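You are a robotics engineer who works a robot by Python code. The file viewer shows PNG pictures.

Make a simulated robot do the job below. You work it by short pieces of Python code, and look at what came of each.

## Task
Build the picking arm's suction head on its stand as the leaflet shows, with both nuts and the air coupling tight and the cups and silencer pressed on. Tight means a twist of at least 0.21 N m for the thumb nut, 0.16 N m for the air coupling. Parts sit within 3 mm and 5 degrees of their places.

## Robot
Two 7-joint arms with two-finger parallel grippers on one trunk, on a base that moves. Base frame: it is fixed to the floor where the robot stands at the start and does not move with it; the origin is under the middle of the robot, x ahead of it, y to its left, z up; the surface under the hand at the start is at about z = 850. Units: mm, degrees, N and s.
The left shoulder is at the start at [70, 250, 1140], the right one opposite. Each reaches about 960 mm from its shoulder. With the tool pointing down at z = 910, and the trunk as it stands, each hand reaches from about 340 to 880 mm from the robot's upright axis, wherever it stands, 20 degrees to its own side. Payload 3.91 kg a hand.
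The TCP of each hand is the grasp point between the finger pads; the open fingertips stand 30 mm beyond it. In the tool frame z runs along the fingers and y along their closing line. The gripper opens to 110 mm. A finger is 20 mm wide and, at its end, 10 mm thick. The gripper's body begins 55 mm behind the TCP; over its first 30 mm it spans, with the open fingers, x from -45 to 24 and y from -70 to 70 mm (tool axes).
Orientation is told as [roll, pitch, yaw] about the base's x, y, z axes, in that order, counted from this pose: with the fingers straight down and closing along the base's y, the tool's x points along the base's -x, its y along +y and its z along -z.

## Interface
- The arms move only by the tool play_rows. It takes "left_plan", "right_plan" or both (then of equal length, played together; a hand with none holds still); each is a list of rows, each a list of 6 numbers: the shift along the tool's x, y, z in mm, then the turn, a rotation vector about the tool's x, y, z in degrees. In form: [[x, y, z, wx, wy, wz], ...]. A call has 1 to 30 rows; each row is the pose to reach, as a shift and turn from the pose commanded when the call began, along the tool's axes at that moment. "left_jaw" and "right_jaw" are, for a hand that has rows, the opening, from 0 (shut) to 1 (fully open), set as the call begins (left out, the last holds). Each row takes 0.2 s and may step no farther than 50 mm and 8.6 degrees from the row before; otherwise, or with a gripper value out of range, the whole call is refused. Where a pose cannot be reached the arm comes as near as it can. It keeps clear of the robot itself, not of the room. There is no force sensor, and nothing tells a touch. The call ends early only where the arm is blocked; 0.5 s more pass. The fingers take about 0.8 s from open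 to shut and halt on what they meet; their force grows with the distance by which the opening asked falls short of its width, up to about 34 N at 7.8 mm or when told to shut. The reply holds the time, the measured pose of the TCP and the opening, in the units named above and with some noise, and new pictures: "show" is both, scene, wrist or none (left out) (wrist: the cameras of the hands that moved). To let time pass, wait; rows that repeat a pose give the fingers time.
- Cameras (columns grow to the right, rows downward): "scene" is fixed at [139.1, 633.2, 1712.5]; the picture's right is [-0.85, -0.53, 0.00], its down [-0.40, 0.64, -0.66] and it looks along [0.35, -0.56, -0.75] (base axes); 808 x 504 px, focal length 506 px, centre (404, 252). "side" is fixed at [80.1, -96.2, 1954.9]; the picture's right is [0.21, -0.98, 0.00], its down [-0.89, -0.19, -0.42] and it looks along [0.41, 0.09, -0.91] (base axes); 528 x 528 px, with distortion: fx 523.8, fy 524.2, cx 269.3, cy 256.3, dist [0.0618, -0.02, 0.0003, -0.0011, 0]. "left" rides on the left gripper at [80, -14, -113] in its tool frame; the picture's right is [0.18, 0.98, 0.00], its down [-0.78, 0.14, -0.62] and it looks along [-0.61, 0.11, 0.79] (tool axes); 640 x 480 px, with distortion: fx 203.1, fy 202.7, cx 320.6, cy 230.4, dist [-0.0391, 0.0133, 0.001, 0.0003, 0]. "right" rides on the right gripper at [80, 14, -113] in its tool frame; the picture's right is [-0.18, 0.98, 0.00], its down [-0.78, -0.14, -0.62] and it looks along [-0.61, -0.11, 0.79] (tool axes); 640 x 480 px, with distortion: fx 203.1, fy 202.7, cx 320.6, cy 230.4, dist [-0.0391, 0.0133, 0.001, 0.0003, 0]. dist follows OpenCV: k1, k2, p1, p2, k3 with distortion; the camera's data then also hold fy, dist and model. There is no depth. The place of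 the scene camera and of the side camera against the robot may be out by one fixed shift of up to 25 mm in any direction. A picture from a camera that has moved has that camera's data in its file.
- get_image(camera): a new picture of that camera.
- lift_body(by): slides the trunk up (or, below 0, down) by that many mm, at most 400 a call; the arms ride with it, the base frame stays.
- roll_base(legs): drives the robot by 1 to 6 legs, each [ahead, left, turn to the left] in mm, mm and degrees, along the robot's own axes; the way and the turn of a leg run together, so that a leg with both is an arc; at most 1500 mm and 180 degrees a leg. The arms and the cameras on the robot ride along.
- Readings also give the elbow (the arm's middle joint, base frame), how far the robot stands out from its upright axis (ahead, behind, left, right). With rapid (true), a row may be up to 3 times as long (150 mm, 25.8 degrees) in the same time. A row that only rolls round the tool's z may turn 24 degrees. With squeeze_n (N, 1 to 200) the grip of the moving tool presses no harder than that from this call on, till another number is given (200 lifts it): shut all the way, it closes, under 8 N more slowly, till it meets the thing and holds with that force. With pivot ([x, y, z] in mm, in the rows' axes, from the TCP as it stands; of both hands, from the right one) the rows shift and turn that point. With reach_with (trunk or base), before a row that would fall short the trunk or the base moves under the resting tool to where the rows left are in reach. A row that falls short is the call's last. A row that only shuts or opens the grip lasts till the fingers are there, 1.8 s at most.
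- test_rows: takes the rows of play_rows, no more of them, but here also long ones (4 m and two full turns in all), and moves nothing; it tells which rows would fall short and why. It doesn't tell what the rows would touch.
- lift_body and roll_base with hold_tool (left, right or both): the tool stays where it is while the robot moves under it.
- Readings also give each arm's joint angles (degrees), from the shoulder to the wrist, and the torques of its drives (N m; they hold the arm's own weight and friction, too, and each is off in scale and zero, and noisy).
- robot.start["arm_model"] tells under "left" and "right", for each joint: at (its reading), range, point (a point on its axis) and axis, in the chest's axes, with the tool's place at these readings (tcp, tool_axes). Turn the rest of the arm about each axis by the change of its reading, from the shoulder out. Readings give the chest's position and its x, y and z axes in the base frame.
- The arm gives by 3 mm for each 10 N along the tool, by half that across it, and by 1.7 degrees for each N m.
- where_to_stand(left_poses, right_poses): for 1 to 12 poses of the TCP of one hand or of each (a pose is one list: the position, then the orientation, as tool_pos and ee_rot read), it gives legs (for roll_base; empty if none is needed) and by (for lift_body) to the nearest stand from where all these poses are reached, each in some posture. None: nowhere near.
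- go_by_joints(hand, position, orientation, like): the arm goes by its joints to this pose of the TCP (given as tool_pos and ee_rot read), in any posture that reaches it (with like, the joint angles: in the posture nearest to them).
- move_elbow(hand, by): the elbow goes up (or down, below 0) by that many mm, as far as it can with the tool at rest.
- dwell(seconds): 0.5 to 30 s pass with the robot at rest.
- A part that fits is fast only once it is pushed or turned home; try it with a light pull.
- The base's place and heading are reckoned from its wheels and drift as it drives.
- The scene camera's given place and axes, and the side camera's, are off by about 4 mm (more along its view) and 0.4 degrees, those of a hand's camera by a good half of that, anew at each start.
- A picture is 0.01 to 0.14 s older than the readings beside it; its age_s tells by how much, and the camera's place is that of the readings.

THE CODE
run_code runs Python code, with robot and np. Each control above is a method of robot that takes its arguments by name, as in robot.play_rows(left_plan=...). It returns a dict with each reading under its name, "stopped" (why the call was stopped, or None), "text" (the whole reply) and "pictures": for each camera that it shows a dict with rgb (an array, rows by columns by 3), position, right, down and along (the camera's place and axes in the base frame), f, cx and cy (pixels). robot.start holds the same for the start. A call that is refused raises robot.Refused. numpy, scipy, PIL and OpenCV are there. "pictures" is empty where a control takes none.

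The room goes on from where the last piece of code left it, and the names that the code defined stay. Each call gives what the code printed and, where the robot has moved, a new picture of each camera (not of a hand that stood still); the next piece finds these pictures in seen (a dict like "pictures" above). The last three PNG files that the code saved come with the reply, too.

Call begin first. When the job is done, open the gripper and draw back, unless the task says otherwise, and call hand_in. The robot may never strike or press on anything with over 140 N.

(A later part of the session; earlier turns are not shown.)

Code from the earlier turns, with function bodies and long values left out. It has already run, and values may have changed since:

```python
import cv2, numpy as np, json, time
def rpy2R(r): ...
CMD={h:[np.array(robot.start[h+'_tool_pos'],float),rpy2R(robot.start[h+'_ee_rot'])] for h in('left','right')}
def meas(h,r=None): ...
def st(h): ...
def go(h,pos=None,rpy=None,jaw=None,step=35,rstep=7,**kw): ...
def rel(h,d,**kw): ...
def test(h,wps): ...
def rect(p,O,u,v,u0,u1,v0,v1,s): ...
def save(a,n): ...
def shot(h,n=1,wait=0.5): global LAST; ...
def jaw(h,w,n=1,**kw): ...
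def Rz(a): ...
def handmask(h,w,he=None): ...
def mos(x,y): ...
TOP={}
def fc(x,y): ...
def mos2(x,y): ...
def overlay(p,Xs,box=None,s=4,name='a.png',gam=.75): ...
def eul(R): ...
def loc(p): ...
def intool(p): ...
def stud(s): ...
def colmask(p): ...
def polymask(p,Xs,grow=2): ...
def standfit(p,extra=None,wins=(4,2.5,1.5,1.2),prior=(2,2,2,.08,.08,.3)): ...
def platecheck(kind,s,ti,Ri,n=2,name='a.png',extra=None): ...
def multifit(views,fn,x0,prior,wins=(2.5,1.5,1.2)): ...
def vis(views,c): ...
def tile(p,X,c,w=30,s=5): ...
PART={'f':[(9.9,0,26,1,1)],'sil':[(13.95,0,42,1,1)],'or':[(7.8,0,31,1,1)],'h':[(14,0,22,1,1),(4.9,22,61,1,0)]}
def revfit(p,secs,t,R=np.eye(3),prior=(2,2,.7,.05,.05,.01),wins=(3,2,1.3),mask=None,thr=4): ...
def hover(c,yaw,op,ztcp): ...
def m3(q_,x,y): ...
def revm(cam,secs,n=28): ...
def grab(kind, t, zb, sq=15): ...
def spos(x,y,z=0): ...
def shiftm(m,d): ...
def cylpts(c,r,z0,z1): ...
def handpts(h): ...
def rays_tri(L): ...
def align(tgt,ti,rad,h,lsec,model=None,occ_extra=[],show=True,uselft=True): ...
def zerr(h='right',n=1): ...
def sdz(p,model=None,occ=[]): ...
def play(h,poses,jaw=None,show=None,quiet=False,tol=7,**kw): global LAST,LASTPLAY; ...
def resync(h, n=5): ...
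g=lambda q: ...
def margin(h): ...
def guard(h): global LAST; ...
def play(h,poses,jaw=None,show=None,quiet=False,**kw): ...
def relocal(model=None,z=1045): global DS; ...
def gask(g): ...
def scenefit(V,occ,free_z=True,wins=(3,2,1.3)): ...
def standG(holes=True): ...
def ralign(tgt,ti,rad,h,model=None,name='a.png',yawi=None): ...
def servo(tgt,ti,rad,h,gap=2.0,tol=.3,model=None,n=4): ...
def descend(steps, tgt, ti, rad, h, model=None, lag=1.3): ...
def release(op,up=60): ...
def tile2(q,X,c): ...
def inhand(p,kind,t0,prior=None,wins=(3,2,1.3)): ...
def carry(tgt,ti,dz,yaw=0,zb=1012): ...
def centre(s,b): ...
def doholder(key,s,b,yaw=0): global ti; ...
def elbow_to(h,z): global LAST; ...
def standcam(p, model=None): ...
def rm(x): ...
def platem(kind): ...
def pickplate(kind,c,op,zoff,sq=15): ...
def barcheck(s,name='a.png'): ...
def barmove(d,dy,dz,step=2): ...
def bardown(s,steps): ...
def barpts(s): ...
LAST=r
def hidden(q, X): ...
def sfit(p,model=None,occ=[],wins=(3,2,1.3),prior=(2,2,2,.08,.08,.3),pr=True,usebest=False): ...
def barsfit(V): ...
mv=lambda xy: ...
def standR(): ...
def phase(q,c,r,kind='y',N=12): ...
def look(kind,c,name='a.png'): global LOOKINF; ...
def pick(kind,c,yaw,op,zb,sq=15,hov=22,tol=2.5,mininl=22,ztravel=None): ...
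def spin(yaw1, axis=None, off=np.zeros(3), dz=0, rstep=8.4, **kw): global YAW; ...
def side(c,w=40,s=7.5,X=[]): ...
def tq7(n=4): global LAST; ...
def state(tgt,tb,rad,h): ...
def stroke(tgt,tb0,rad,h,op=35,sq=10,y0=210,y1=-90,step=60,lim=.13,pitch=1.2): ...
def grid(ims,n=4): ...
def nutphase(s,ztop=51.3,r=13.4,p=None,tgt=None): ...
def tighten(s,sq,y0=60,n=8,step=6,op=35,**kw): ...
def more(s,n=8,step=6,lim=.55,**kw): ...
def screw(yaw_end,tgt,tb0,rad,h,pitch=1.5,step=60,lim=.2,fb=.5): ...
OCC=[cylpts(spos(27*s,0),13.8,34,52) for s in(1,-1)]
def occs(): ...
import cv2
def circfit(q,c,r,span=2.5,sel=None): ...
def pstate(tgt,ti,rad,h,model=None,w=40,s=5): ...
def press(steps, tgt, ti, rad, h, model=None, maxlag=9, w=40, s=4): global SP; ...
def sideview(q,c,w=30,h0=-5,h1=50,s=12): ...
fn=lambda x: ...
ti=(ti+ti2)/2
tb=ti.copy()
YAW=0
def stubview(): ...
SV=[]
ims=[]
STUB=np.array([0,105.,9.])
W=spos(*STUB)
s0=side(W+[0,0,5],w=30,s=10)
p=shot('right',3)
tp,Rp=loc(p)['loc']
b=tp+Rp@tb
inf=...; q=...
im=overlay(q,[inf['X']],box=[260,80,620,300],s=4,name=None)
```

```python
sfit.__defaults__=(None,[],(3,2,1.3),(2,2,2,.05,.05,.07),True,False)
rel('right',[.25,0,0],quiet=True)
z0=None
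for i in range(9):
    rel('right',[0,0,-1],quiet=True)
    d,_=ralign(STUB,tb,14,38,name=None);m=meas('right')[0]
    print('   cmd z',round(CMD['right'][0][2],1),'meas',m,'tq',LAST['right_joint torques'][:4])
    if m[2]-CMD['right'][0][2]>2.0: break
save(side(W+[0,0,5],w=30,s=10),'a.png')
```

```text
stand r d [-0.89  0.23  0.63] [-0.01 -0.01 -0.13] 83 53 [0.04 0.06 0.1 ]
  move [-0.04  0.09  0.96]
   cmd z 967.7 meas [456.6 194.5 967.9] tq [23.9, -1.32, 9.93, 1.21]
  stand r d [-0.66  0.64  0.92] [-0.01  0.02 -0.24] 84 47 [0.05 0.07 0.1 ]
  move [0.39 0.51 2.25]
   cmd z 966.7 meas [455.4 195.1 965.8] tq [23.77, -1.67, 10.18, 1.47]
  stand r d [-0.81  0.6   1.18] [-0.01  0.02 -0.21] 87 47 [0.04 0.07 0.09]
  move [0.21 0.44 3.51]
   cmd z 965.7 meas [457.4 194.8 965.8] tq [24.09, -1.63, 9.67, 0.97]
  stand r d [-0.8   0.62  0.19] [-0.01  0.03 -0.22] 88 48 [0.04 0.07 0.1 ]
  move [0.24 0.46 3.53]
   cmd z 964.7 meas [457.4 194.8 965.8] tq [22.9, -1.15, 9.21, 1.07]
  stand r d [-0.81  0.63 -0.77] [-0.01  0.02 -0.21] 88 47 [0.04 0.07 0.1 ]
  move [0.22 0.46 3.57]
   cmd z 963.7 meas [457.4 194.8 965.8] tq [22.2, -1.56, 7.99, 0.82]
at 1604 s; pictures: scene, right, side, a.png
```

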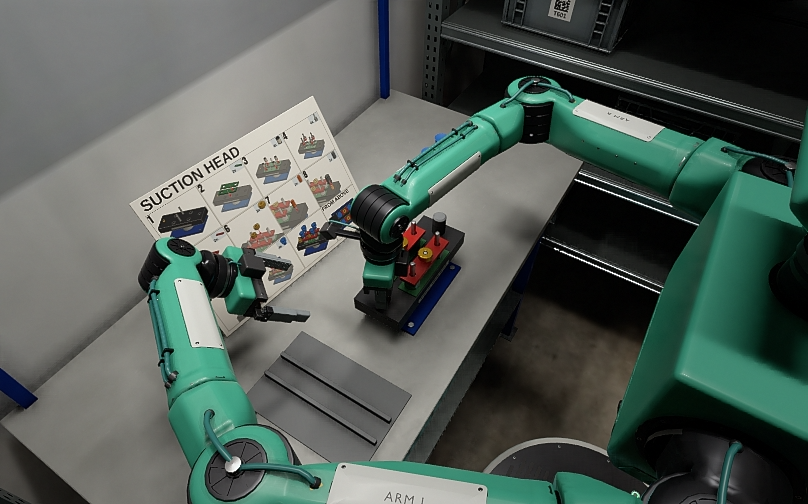

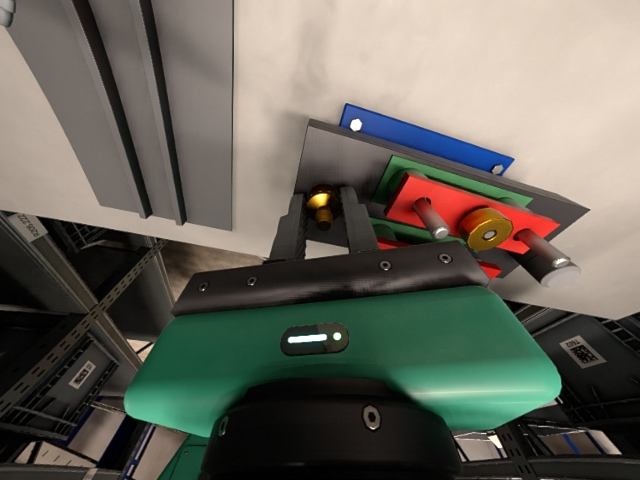

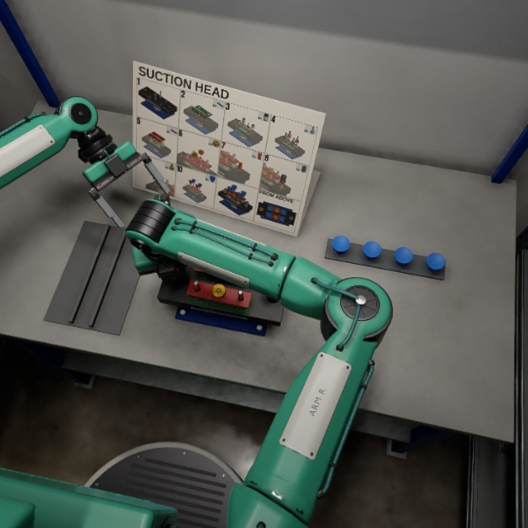

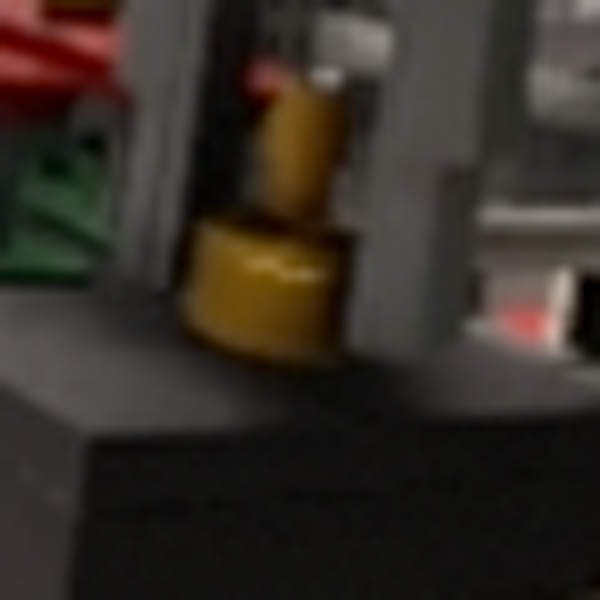

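```python
rel('right',[0,0,.7],quiet=True)
ims=[]
for y in [180,120,60,0,-75]:
    spin(y,off=tb,dz=-1.2*(YAW-y)/360)
    print('   tq now',LASTPLAY['right_joint torques'][6],'meas z',LAST['right_tool_pos'] if 'right_tool_pos' in LAST else meas('right')[0],'cmd',CMD['right'][0])
    d,dz,tq,im=state(STUB,tb,14,38);ims.append(im)
for k in range(3):
    rel('right',[0,0,1.0],step=1.5,quiet=True);d,dz,tq,im=state(STUB,tb,14,38);ims.append(im)
im2=side(W+[0,0,5],w=30,s=6)
save(grid(ims+[im2],5),'a.png');st('right')
```

```text
tq now -0.07 meas z [457.4, 194.8, 965.7] cmd [455.96 195.01 964.33]
yaw 180 move/depth [-0.31  0.27  3.66] stand dz -0.07 inl 58 yawerr -0.01 tq7 0.03 w 27.5 q7 -102.1 tq [22.89, -1.51, 8.61, 1.61, 0.9, -0.47]
   tq now 0.1 meas z [457.5, 194.9, 965.4] cmd [456.   194.81 964.13]
yaw 120 move/depth [0.29 0.48 2.99] stand dz -0.95 inl 36 yawerr 0.13 tq7 0.0 w 27.5 q7 -42.5 tq [22.65, -1.08, 9.05, 1.41, 0.83, -0.48]
   tq now 0.06 meas z [457.6, 194.5, 963.7] cmd [455.85 194.67 963.93]
yaw 60 move/depth [0.25 0.05 3.95] stand dz -0.12 inl 44 yawerr 0.22 tq7 0.037 w 27.5 q7 17.0 tq [22.46, -1.35, 8.81, 1.72, 0.87, -0.47]
   tq now 0.06 meas z [457.6, 194.3, 963.5] cmd [455.65 194.74 963.73]
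yaw 0 move/depth [ 0.12 -0.07  4.01] stand dz -0.24 inl 78 yawerr 0.3 tq7 0.007 w 26.9 q7 76.3 tq [22.55, -1.96, 8.48, 1.71, 0.82, -0.42]
   tq now 0.05 meas z [457.5, 194.5, 963.2] cmd [455.63 194.99 963.48]
yaw -75 move/depth [-0.1  -0.44  4.27] stand dz -0.31 inl 25 yawerr -0.0 tq7 0.003 w 27.2 q7 150.8 tq [21.83, -2.86, 8.06, 2.76, 1.19, -0.15]
yaw -75 move/depth [-0.09 -0.46  4.26] stand dz 0.68 inl 26 yawerr -0.06 tq7 0.057 w 27.2 q7 150.8 tq [22.66, -3.44, 9.2, 2.97, 1.27, -0.21]
yaw -75 move/depth [-0.09 -0.44  4.29] stand dz 1.71 inl 26 yawerr -0.06 tq7 0.023 w 27.2 q7 150.9 tq [23.7, -3.39, 9.84, 3.61, 1.34, -0.22]
yaw -75 move/depth [-0.09 -0.48  4.26] stand dz 2.67 inl 26 yawerr -0.06 tq7 -0.043 w 27.2 q7 150.9 tq [24.44, -3.91, 10.85, 3.37, 1.28, -0.39]
r t 1631.2 pos [456.1 193.9 964. ] rpy [  0.2  -0.2 -75.1] err [ 0.47 -1.09 -2.48] [-0.14 -0.24 -0.1 ] w 27.2
at 1631 s; pictures: scene, right, side, a.png
```

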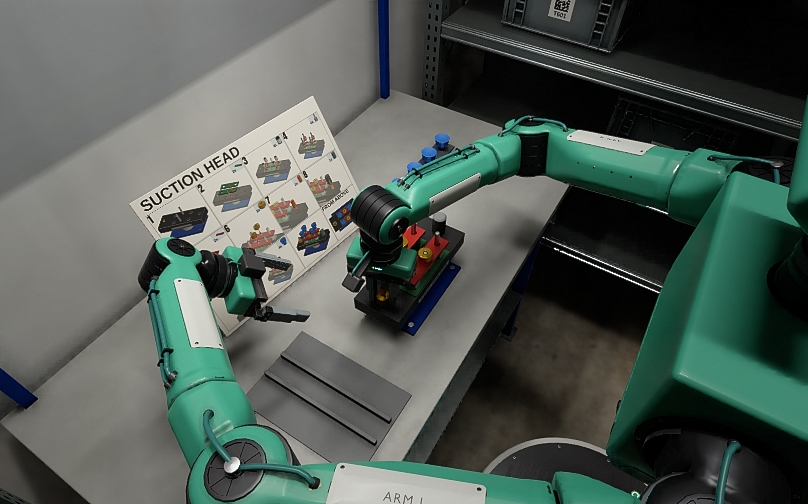

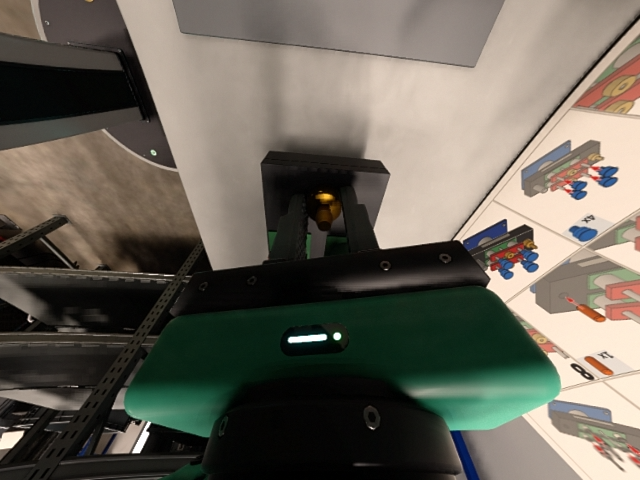

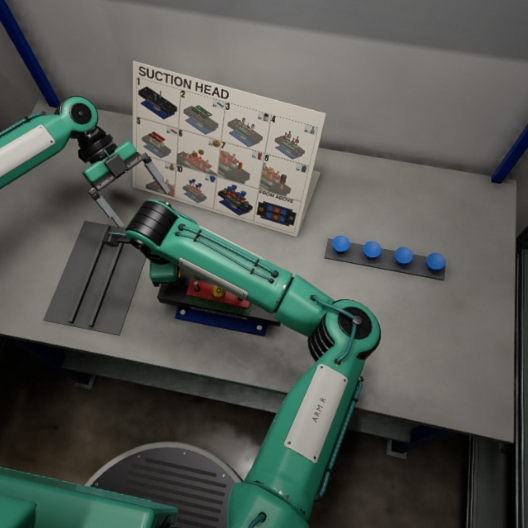

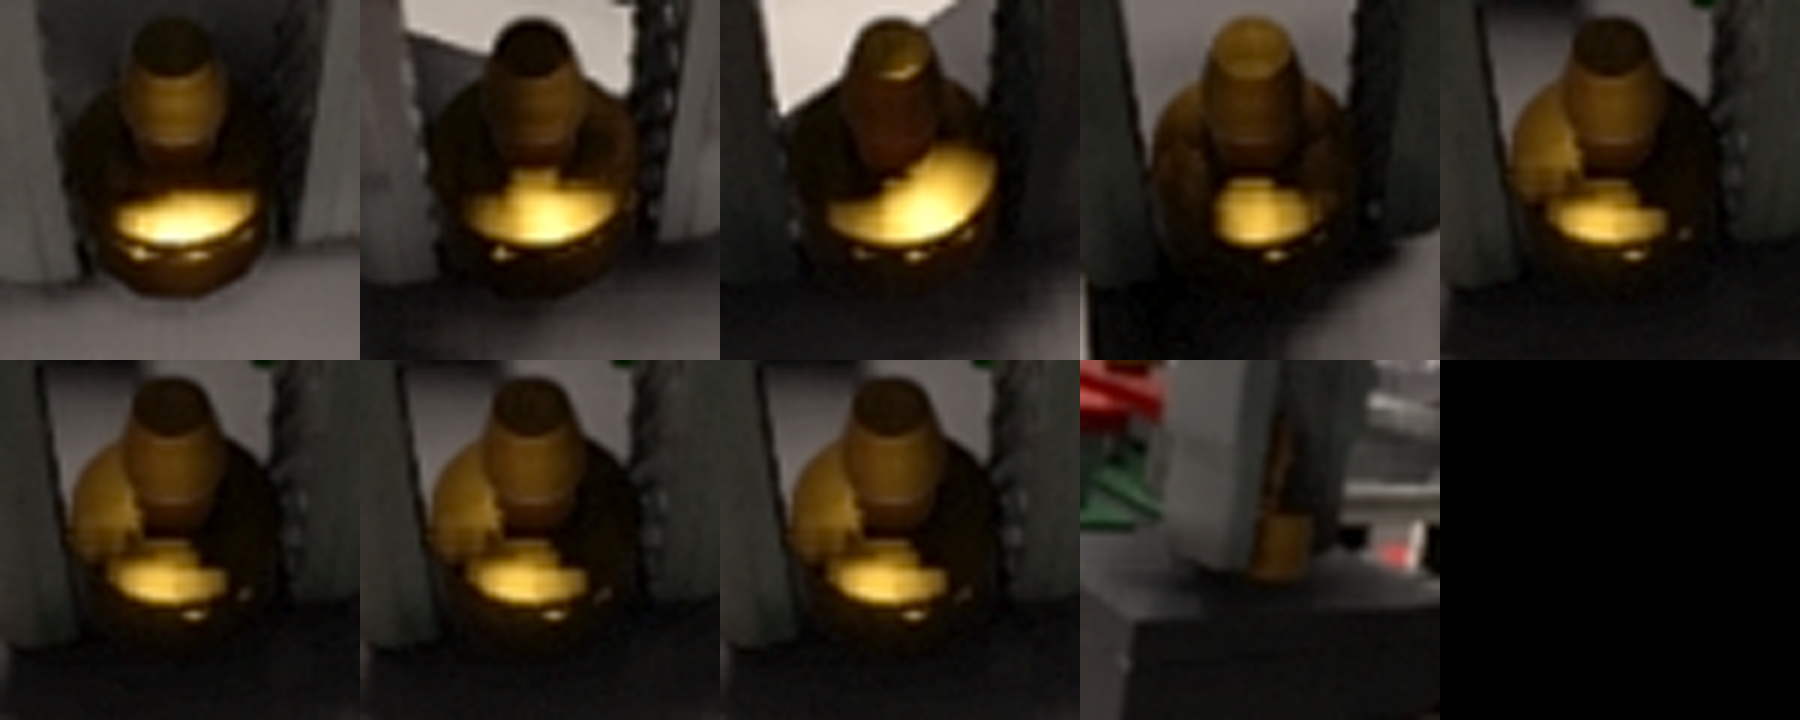

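```python
rel('right',[0,0,-2.0],step=1.5,quiet=True)
print(LAST['right_elbow'])
AX=(CMD['right'][0]+CMD['right'][1]@np.array([tb[0],tb[1],0]))[:2]+np.array([.1,.1])
tb0=np.array([0,0,tb[2]]);print(AX)
def cstroke(y0=220,ys=(130,20,-60),sq=10,pitch=1.5,op=35,lim=.15):
    jaw('right',op,quiet=True)
    spin(y0,axis=AX,rstep=20)
    d,dz0,tq,im=state(STUB,tb0,14,38)
    jaw('right',0,squeeze_n=sq,quiet=True)
    p=shot('right',2);t_,R_,im=inhand(p,'cp',[0,0,33],prior=(2,1,2,.05,.05,.01))
    ims=[im[70:430,70:430]]
    for y in ys:
        spin(y,axis=AX,dz=-pitch*(YAW-y)/360,rstep=10);t0=LASTPLAY['right_joint torques'][6];print('  now',t0,end=' ')
        d,dz,tq,im=state(STUB,tb0,14,38);ims.append(im)
        if t0>lim: break
    return ims
out=[]
for k in range(2):
    ims=cstroke();out+=ims+[side(W+[0,0,5],w=30,s=6)]
    if YAW>-59: break
save(grid(out,5),'a.png');st('right');print(LAST['right_elbow'],margin('right'))
```

```text
[340.6, -155.7, 1102.6]
[455.91 194.97]
yaw 220 move/depth [ 0.46 -0.9   3.19] stand dz -0.42 inl 34 yawerr -0.02 tq7 0.007 w 35.0 q7 -141.8 tq [24.34, -1.57, 10.44, 0.32, 0.37, -0.07]
inhand [ 0.77  0.17 33.28] [-0.   -0.01  0.  ] 67 47 [0.18 0.06 0.28] w 27.0
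  now -0.04 yaw 130 move/depth [0.3  0.24 3.85] stand dz -0.16 inl 29 yawerr -0.41 tq7 0.023 w 27.0 q7 -51.8 tq [24.47, -2.17, 9.87, 1.13, 0.79, -0.63]
  now -0.05 yaw 20 move/depth [0.11 0.13 4.84] stand dz 0.43 inl 66 yawerr -0.3 tq7 0.01 w 26.9 q7 57.4 tq [23.97, -1.54, 9.87, 1.98, 0.95, -0.62]
  now 0.03 yaw -60 move/depth [ 0.12 -0.62  5.14] stand dz 0.37 inl 32 yawerr -0.19 tq7 0.0 w 26.7 q7 136.2 tq [23.64, -2.27, 9.45, 2.36, 0.96, -0.43]
yaw 220 move/depth [ 3.06 -0.17  5.76] stand dz 1.03 inl 38 yawerr -0.04 tq7 -0.007 w 34.9 q7 -142.0 tq [24.86, -1.43, 10.68, 0.06, 0.32, -0.02]
inhand [ 0.45  0.27 33.55] [-0.01 -0.01  0.  ] 66 42 [0.18 0.06 0.27] w 27.8
  now 0.12 yaw 130 move/depth [0.17 0.35 5.32] stand dz 0.14 inl 32 yawerr -0.29 tq7 -0.027 w 27.8 q7 -51.8 tq [24.45, -1.45, 9.79, 1.11, 0.66, -0.59]
  now -0.04 yaw 20 move/depth [0.19 0.12 6.18] stand dz 0.63 inl 73 yawerr -0.25 tq7 -0.007 w 27.7 q7 57.3 tq [23.72, -1.42, 9.38, 1.92, 0.91, -0.59]
  now -0.03 yaw -60 move/depth [ 0.13 -0.53  6.28] stand dz 0.35 inl 26 yawerr 0.13 tq7 0.043 w 27.7 q7 136.1 tq [23.24, -2.91, 9.54, 2.75, 1.22, -0.12]
r t 1673.5 pos [455.8 194.2 962.1] rpy [  0.   -0.4 -59.8] err [-0.11 -0.77 -0.05] [-0.35 -0.2   0.2 ] w 27.7
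[342.1, -157.4, 1108.4] 346.3
at 1674 s; pictures: scene, right, side, a.png
```

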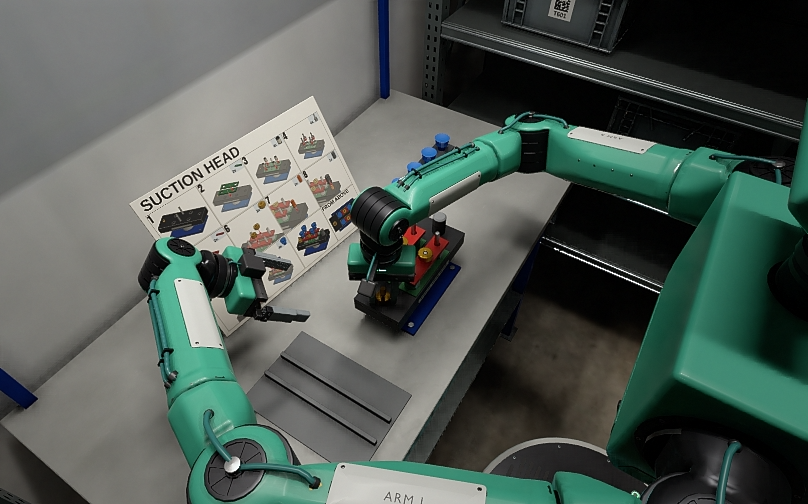

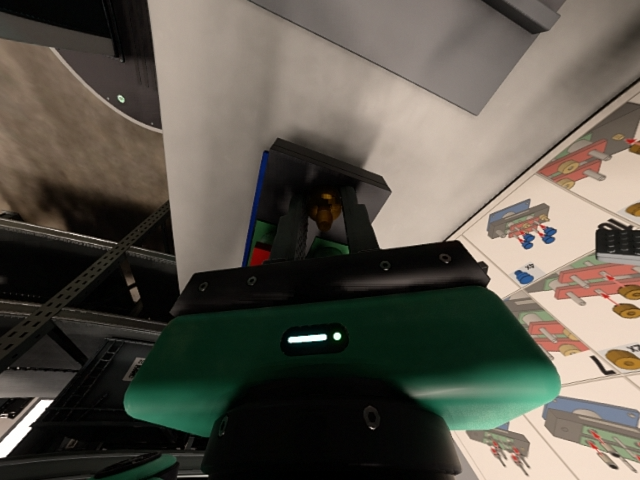

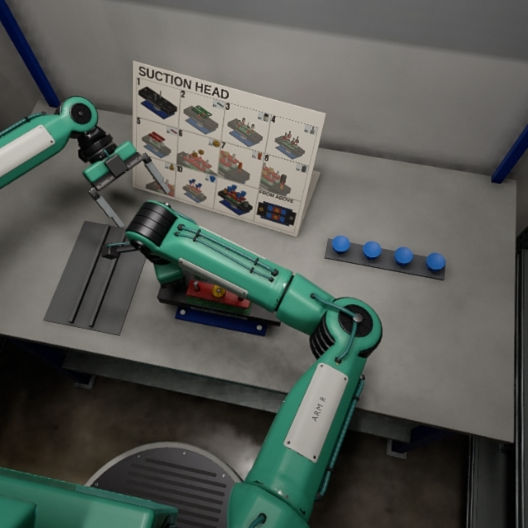

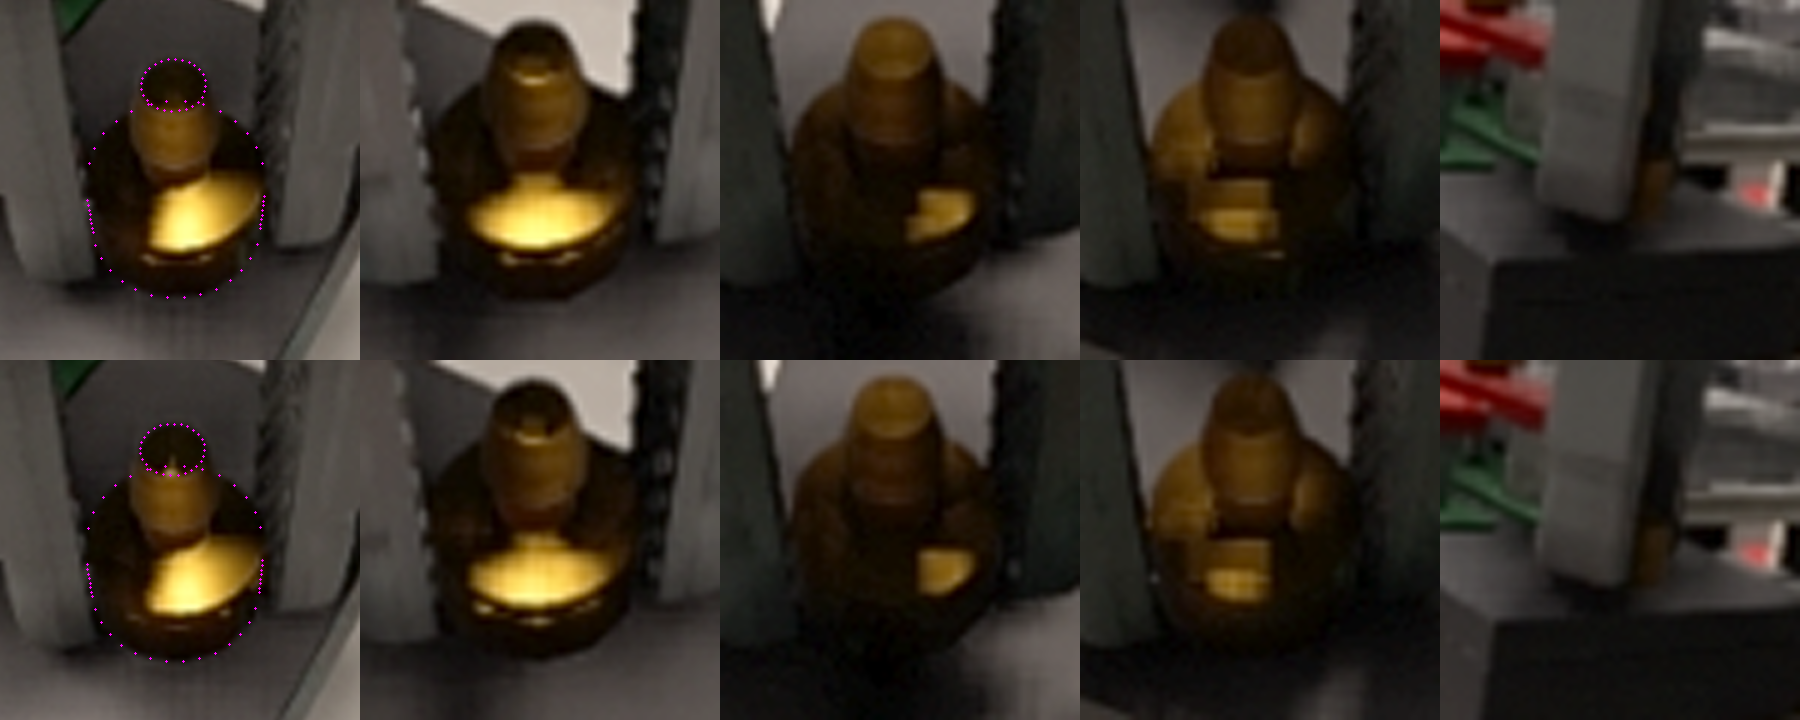

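```python
out=[]
ims=cstroke();out+=ims+[side(W+[0,0,5],w=30,s=6)]
if YAW<-59:
    ims=cstroke(ys=(180,140,100,60,20,-20,-60),lim=.16);out+=ims+[side(W+[0,0,5],w=30,s=6)]
save(grid(out,5),'a.png');st('right');print(LAST['right_elbow'],margin('right'))
```

```text
yaw 220 move/depth [ 0.32 -0.43  5.8 ] stand dz -0.13 inl 32 yawerr 0.02 tq7 0.02 w 35.3 q7 -142.1 tq [24.62, -1.91, 10.22, 1.06, 0.46, -0.09]
inhand [ 1.16  0.2  33.62] [-0.   -0.02  0.  ] 64 42 [0.18 0.06 0.29] w 27.6
  now -0.02 yaw 130 move/depth [ 0.6  -0.17  6.24] stand dz -0.09 inl 31 yawerr -0.3 tq7 0.03 w 27.6 q7 -51.7 tq [24.77, -0.15, 10.06, 0.6, 0.24, -0.82]
  now -0.11 yaw 20 move/depth [-0.15  0.08  7.15] stand dz 0.46 inl 67 yawerr -0.26 tq7 -0.007 w 27.6 q7 57.4 tq [23.87, -1.48, 9.89, 1.88, 0.85, -0.53]
  now 0.13 yaw -60 move/depth [ 0.41 -0.93  7.45] stand dz 0.35 inl 26 yawerr 0.04 tq7 0.043 w 27.1 q7 136.2 tq [23.71, -1.58, 9.76, 2.21, 0.77, -0.48]
yaw 220 move/depth [ 0.16 -0.32  6.86] stand dz -0.23 inl 32 yawerr -0.19 tq7 -0.033 w 35.2 q7 -141.7 tq [24.68, -2.02, 10.25, 0.14, 0.38, -0.04]
inhand [ 0.78  0.19 33.43] [ 0.01  0.   -0.  ] 61 41 [0.18 0.06 0.28] w 27.8
  now 0.02 yaw 180 move/depth [0.51 0.16 8.05] stand dz 0.89 inl 54 yawerr 0.06 tq7 -0.01 w 27.6 q7 -102.0 tq [24.95, -1.47, 9.85, 0.45, 0.23, -0.19]
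  now 0.04 yaw 140 move/depth [0.67 0.05 7.93] stand dz 0.54 inl 35 yawerr -0.05 tq7 -0.023 w 27.6 q7 -62.4 tq [25.14, -0.38, 10.7, -0.58, 0.03, -0.5]
  now 0.03 code21:10: RuntimeWarning: invalid value encountered in cast
  for X in Xs: cv2.fillConvexPoly(m,cv2.convexHull(projf(p,X).round().astype('i4')),1)
yaw 100 move/depth [ 0.92 -0.17  7.59] stand dz 0.0 inl 0 yawerr -0.05 tq7 0.043 w 27.5 q7 -22.3 tq [22.72, -2.45, 9.08, 1.41, 0.94, -0.22]
  now 0.1 yaw 60 move/depth [0.37 0.73 8.44] stand dz 0.72 inl 45 yawerr -0.01 tq7 -0.05 w 27.5 q7 17.5 tq [23.78, -2.27, 10.02, 2.1, 1.06, -0.24]
  now 0.04 yaw 20 move/depth [1.09 0.5  8.01] stand dz 0.14 inl 67 yawerr -0.18 tq7 -0.03 w 26.8 q7 57.1 tq [23.86, -2.04, 8.99, 0.87, 0.3, -0.07]
  now 0.0 yaw -20 move/depth [ 1.01 -0.28  8.56] stand dz 0.51 inl 62 yawerr 0.11 tq7 -0.067 w 26.8 q7 96.1 tq [24.21, -1.8, 10.13, 2.25, 0.56, -0.2]
  now 0.1 yaw -60 move/depth [ 0.67 -1.5   8.49] stand dz 0.23 inl 29 yawerr -0.01 tq7 0.063 w 27.0 q7 135.7 tq [22.65, -0.46, 8.96, 1.88, 0.55, -0.79]
r t 1725.2 pos [455.3 195.7 961. ] rpy [  0.2   0.3 -60.1] err [-0.61  0.73  1.19] [ 0.36 -0.02 -0.1 ] w 27.0
[340.4, -158.8, 1102.6] 346.3
at 1725 s; pictures: scene, side, a.png
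```

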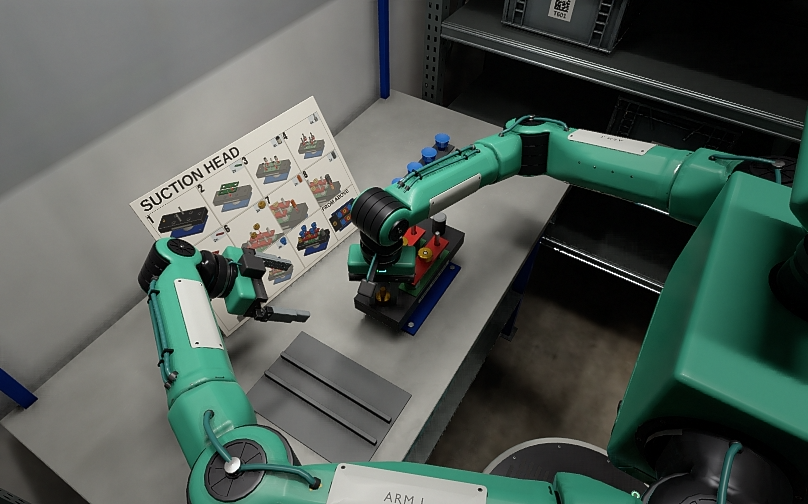

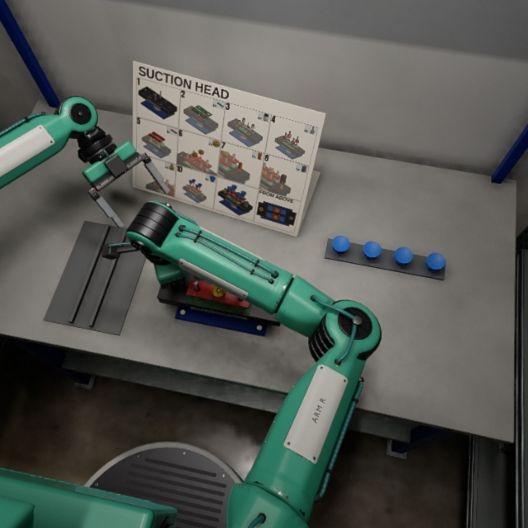

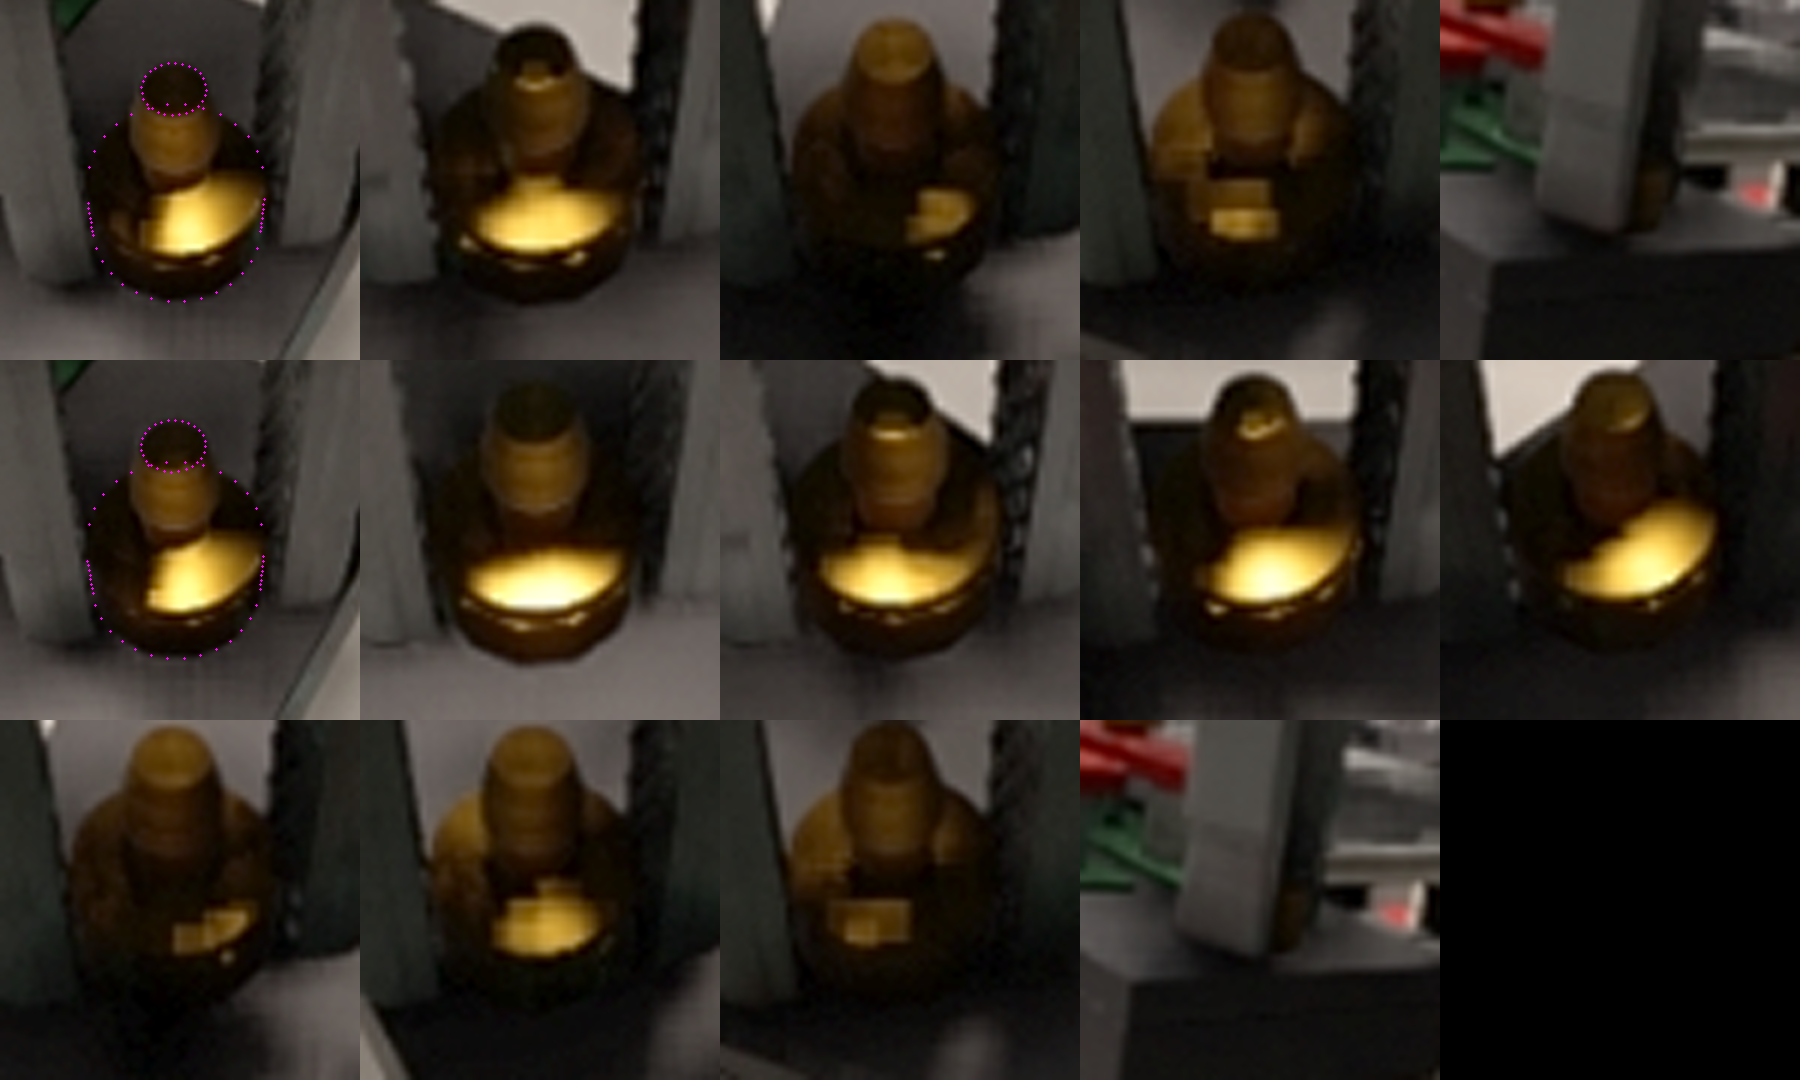

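```python
jaw('right',35,quiet=True)
rel('right',[.3,-.3,.3],quiet=True);AX=CMD['right'][0][:2].copy()
spin(210,axis=AX,rstep=20)
jaw('right',0,squeeze_n=26,quiet=True)
TL=[]
def cmore(n,step=8,lim=.33):
    ims=[]
    for i in range(n):
        spin(YAW-step,axis=AX,dz=-1.2*step/360)
        t0=LASTPLAY['right_joint torques'][6];w0=LASTPLAY['right_width'];TL.append(t0)
        p=shot('right',1);ims.append(tile(intool(p),[],[0,0,25],w=25,s=5))
        print(YAW,'tq',t0,LAST['right_joint torques'][6],'w',w0,p['w'],'mean3',round(np.mean(TL[-3:]),2))
        if np.mean(TL[-3:])>lim or t0>lim+.15: break
    return ims
ims=cmore(21)
save(grid(ims,7),'a.png')
```

```text
202 tq 0.11 0.04 w 27.1 27.1 mean3 0.11
194 tq 0.16 0.07 w 26.2 26.5 mean3 0.14
186 tq 0.23 0.28 w 26.5 26.6 mean3 0.17
178 tq 0.39 0.35 w 26.6 26.7 mean3 0.26
170 tq 0.19 0.21 w 27.0 26.9 mean3 0.27
162 tq 0.03 0.12 w 27.6 27.6 mean3 0.2
154 tq -0.04 -0.07 w 27.2 27.0 mean3 0.06
146 tq 0.13 0.14 w 26.6 26.5 mean3 0.04
138 tq 0.3 0.19 w 26.9 26.9 mean3 0.13
130 tq 0.09 0.06 w 27.2 27.2 mean3 0.17
122 tq 0.09 0.03 w 27.2 27.3 mean3 0.16
114 tq -0.05 0.01 w 26.7 26.6 mean3 0.04
106 tq 0.34 0.24 w 26.8 26.7 mean3 0.13
98 tq 0.19 0.28 w 27.3 27.0 mean3 0.16
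90 tq 0.18 0.13 w 27.4 27.3 mean3 0.24
82 tq 0.06 0.02 w 27.0 26.9 mean3 0.14
74 tq 0.09 0.1 w 26.3 26.2 mean3 0.11
66 tq 0.26 0.31 w 27.3 27.1 mean3 0.14
58 tq 0.2 0.13 w 27.4 27.3 mean3 0.18
50 tq 0.09 0.04 w 27.3 27.2 mean3 0.18
42 tq 0.0 -0.11 w 26.6 26.4 mean3 0.1
at 1753 s; pictures: scene, right, side, a.png
```

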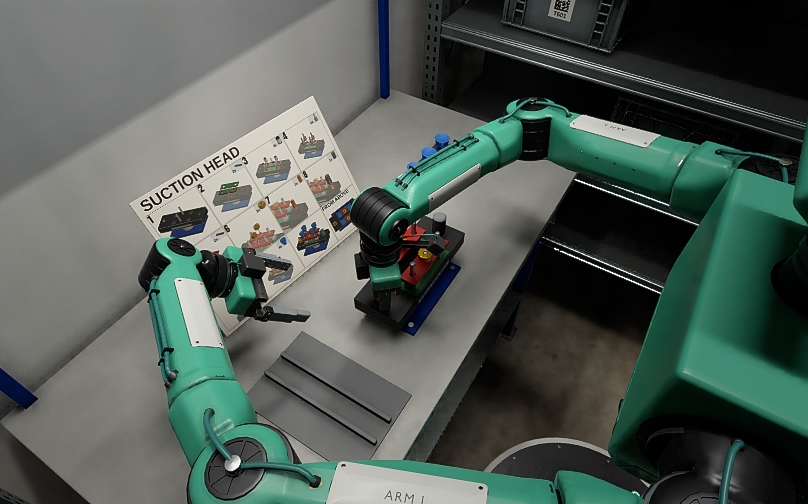

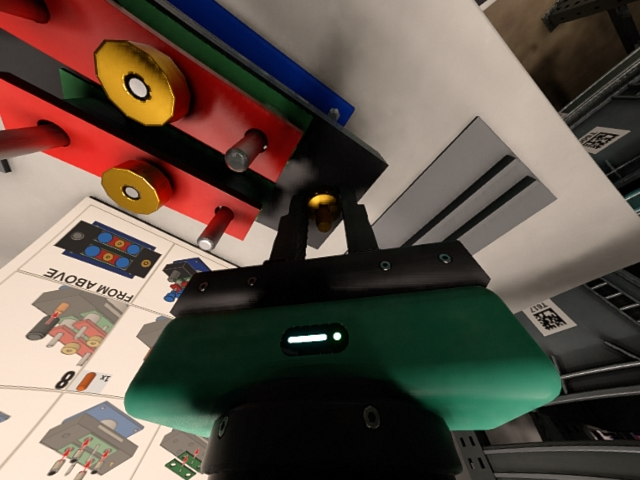

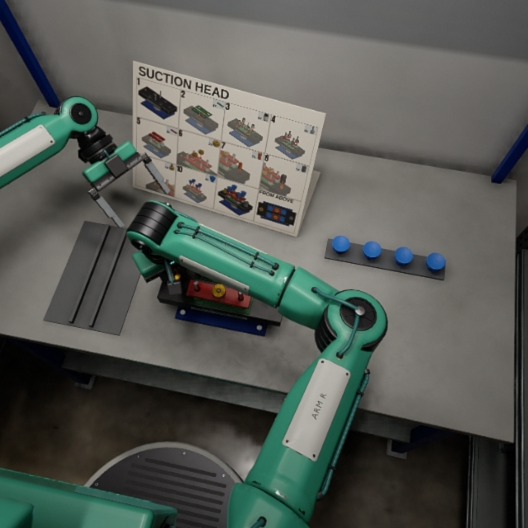

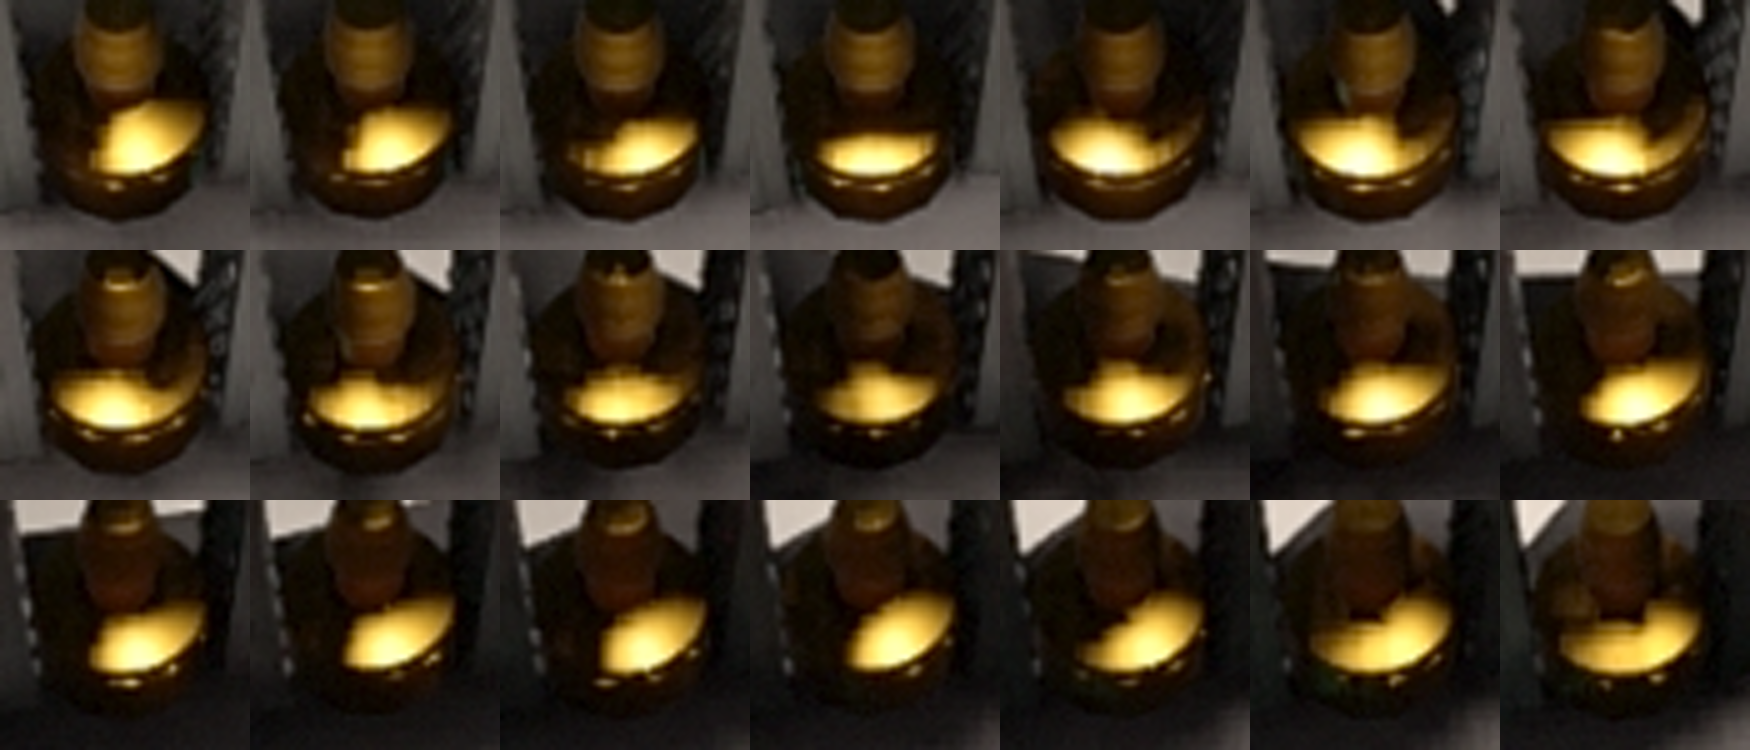

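```python
jaw('right',35,quiet=True)
spin(0,axis=AX,rstep=20)
rel('right',[0,0,30],step=8,quiet=True);rel('right',[0,0,25],step=20,quiet=True)
p=shot('right',3)
q,t,R,inf=sfit(p,occ=[cylpts(spos(0,105,0),14,0,38)]+occs())
tn,Rn,inn=revfit(q,PART['cp'],t+R@np.array([0,105,0.]),mask=handmask('right',p['w']),prior=(1,1,1,1,1,.01))
print('cp',R.T@(tn-t),eul(Rn),inn['n'],inn['inl'])
OCC.append(cylpts(spos(0,105,0),14,0,38))
im1=tile(q,[inn['X']],tn+[0,0,15],w=30,s=10)
save(np.hstack([im1,side(W+[0,0,5],w=30,s=10)]),'a.png')
rel('right',[0,0,45],step=20,quiet=True)
```

```text
stand r d [-0.13  0.89  0.79] [-0.02  0.01 -0.31] 128 90 [0.04 0.07 0.09]
cp [ -0.67 105.51   1.58] [ 0.68 -0.35 -0.  ] 63 43
at 1758 s; pictures: scene, right, side, a.png
```

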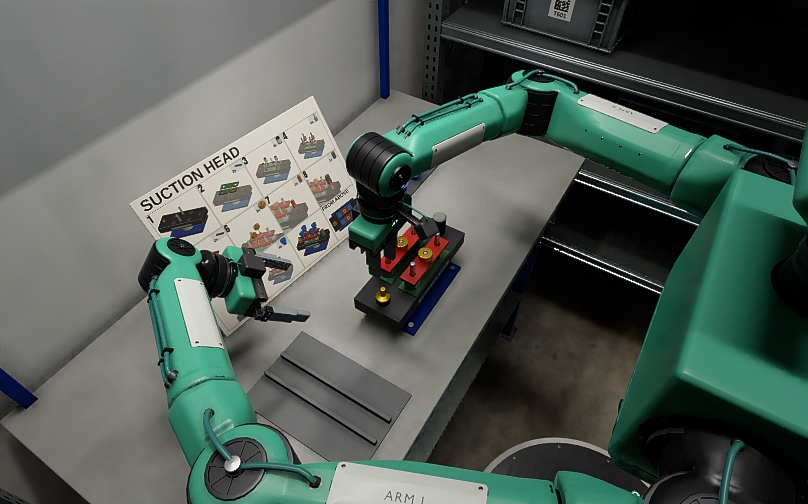

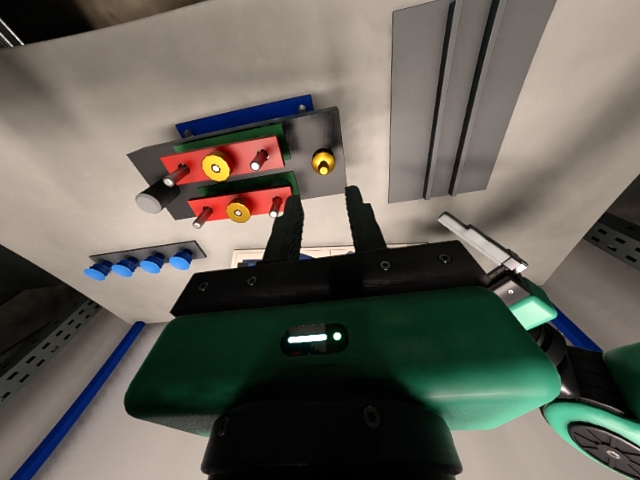

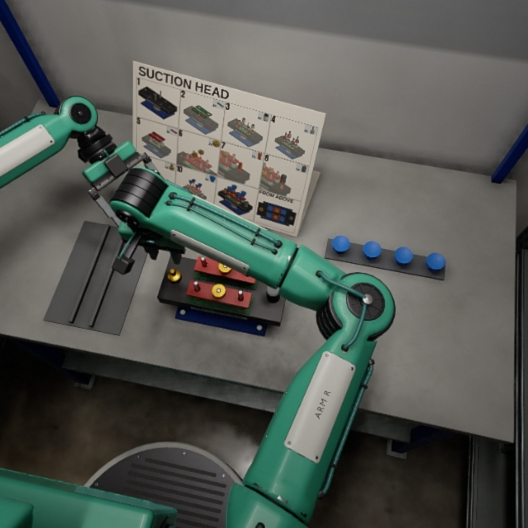

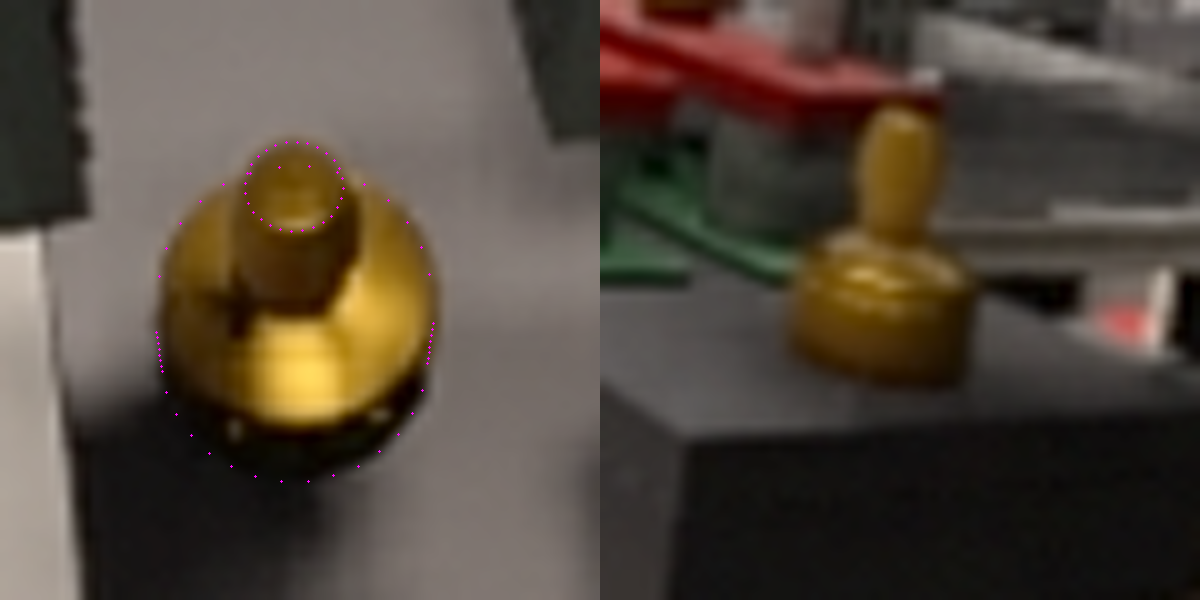

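```python
print([TOP[k] for k in('c1','c2','c3','c4')])
go('right',[*CMD['right'][0][:2],1070],None,quiet=True)
go('right',[520,-140,1070],None,quiet=True)
go('right',[520,-140,960],None,jaw=110,quiet=True)
CV=[]
for pos,rpy in [([540,-170,925],[0,-35,0]),([540,-300,925],[0,-35,0])]:
    print(test('right',[(pos,rpy)]) if False else '',rpy2R(rpy)[:,2])
```

```text
[array([ 627.11, -136.26,  889.39]), array([ 627.24, -206.25,  889.1 ]), array([ 627.49, -275.88,  888.95]), array([ 627.23, -345.95,  889.34])]
 [ 0.57  0.   -0.82]
 [ 0.57  0.   -0.82]
at 1764 s; pictures: scene, right, side
```

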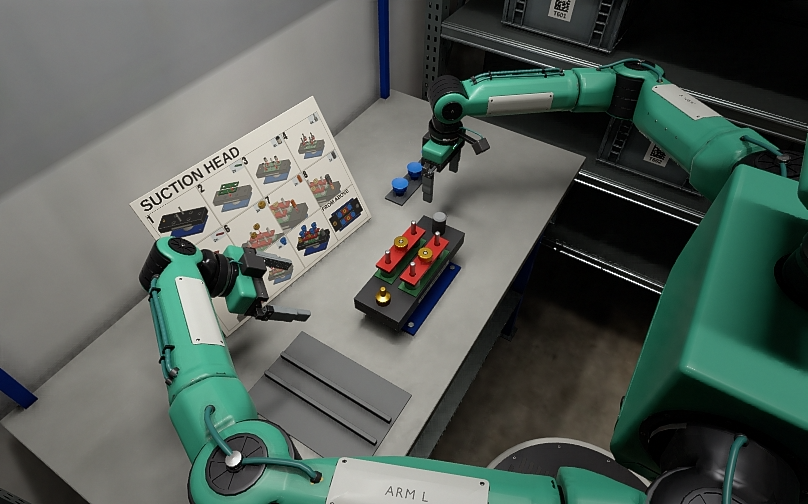

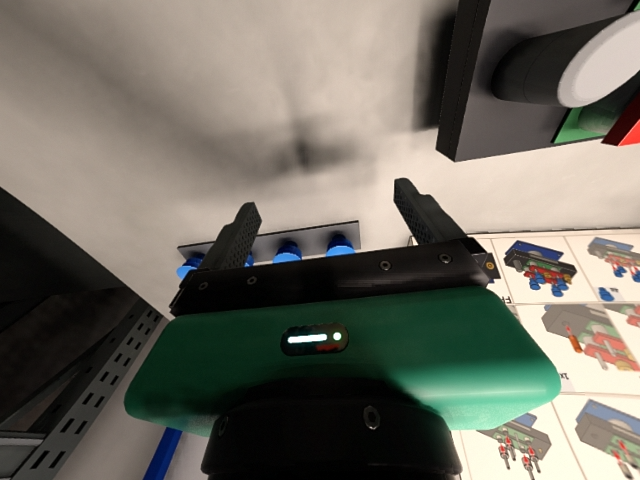

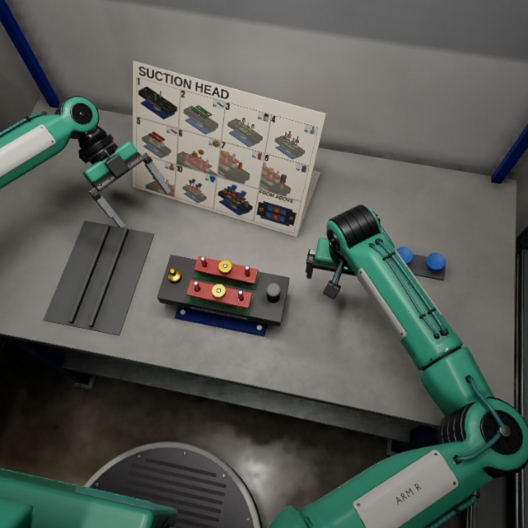

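```python
go('right',[550,-205,960],None,quiet=True)
go('right',[560,-205,925],[0,-30,0],quiet=True);print(LAST['right_elbow'],margin('right'))
pA=shot('right',4);qA=loc(pA)
go('right',[560,-205,960],[0,0,0],quiet=True)
go('right',[627,-206,960],None,quiet=True)
pB=shot('right',4);qB=loc(pB)
go('right',[627,-136,960],None,jaw=56,quiet=True)
pC=shot('right',4);qC=loc(pC)
c2=TOP['c2'];c1=TOP['c1']
save(np.hstack([sideview(qA,c2,h0=-10,h1=60,s=10),sideview(qA,c1,h0=-10,h1=60,s=10)]),'a.png')
save(np.hstack([tile(qB,[],c2-[0,0,15],w=40,s=8),tile(qB,[],c1-[0,0,15],w=40,s=8)]),'b.png')
```

```text
[153.0, -405.5, 1142.2] 88.30000000000001
at 1774 s; pictures: scene, right, side, a.png, b.png
```

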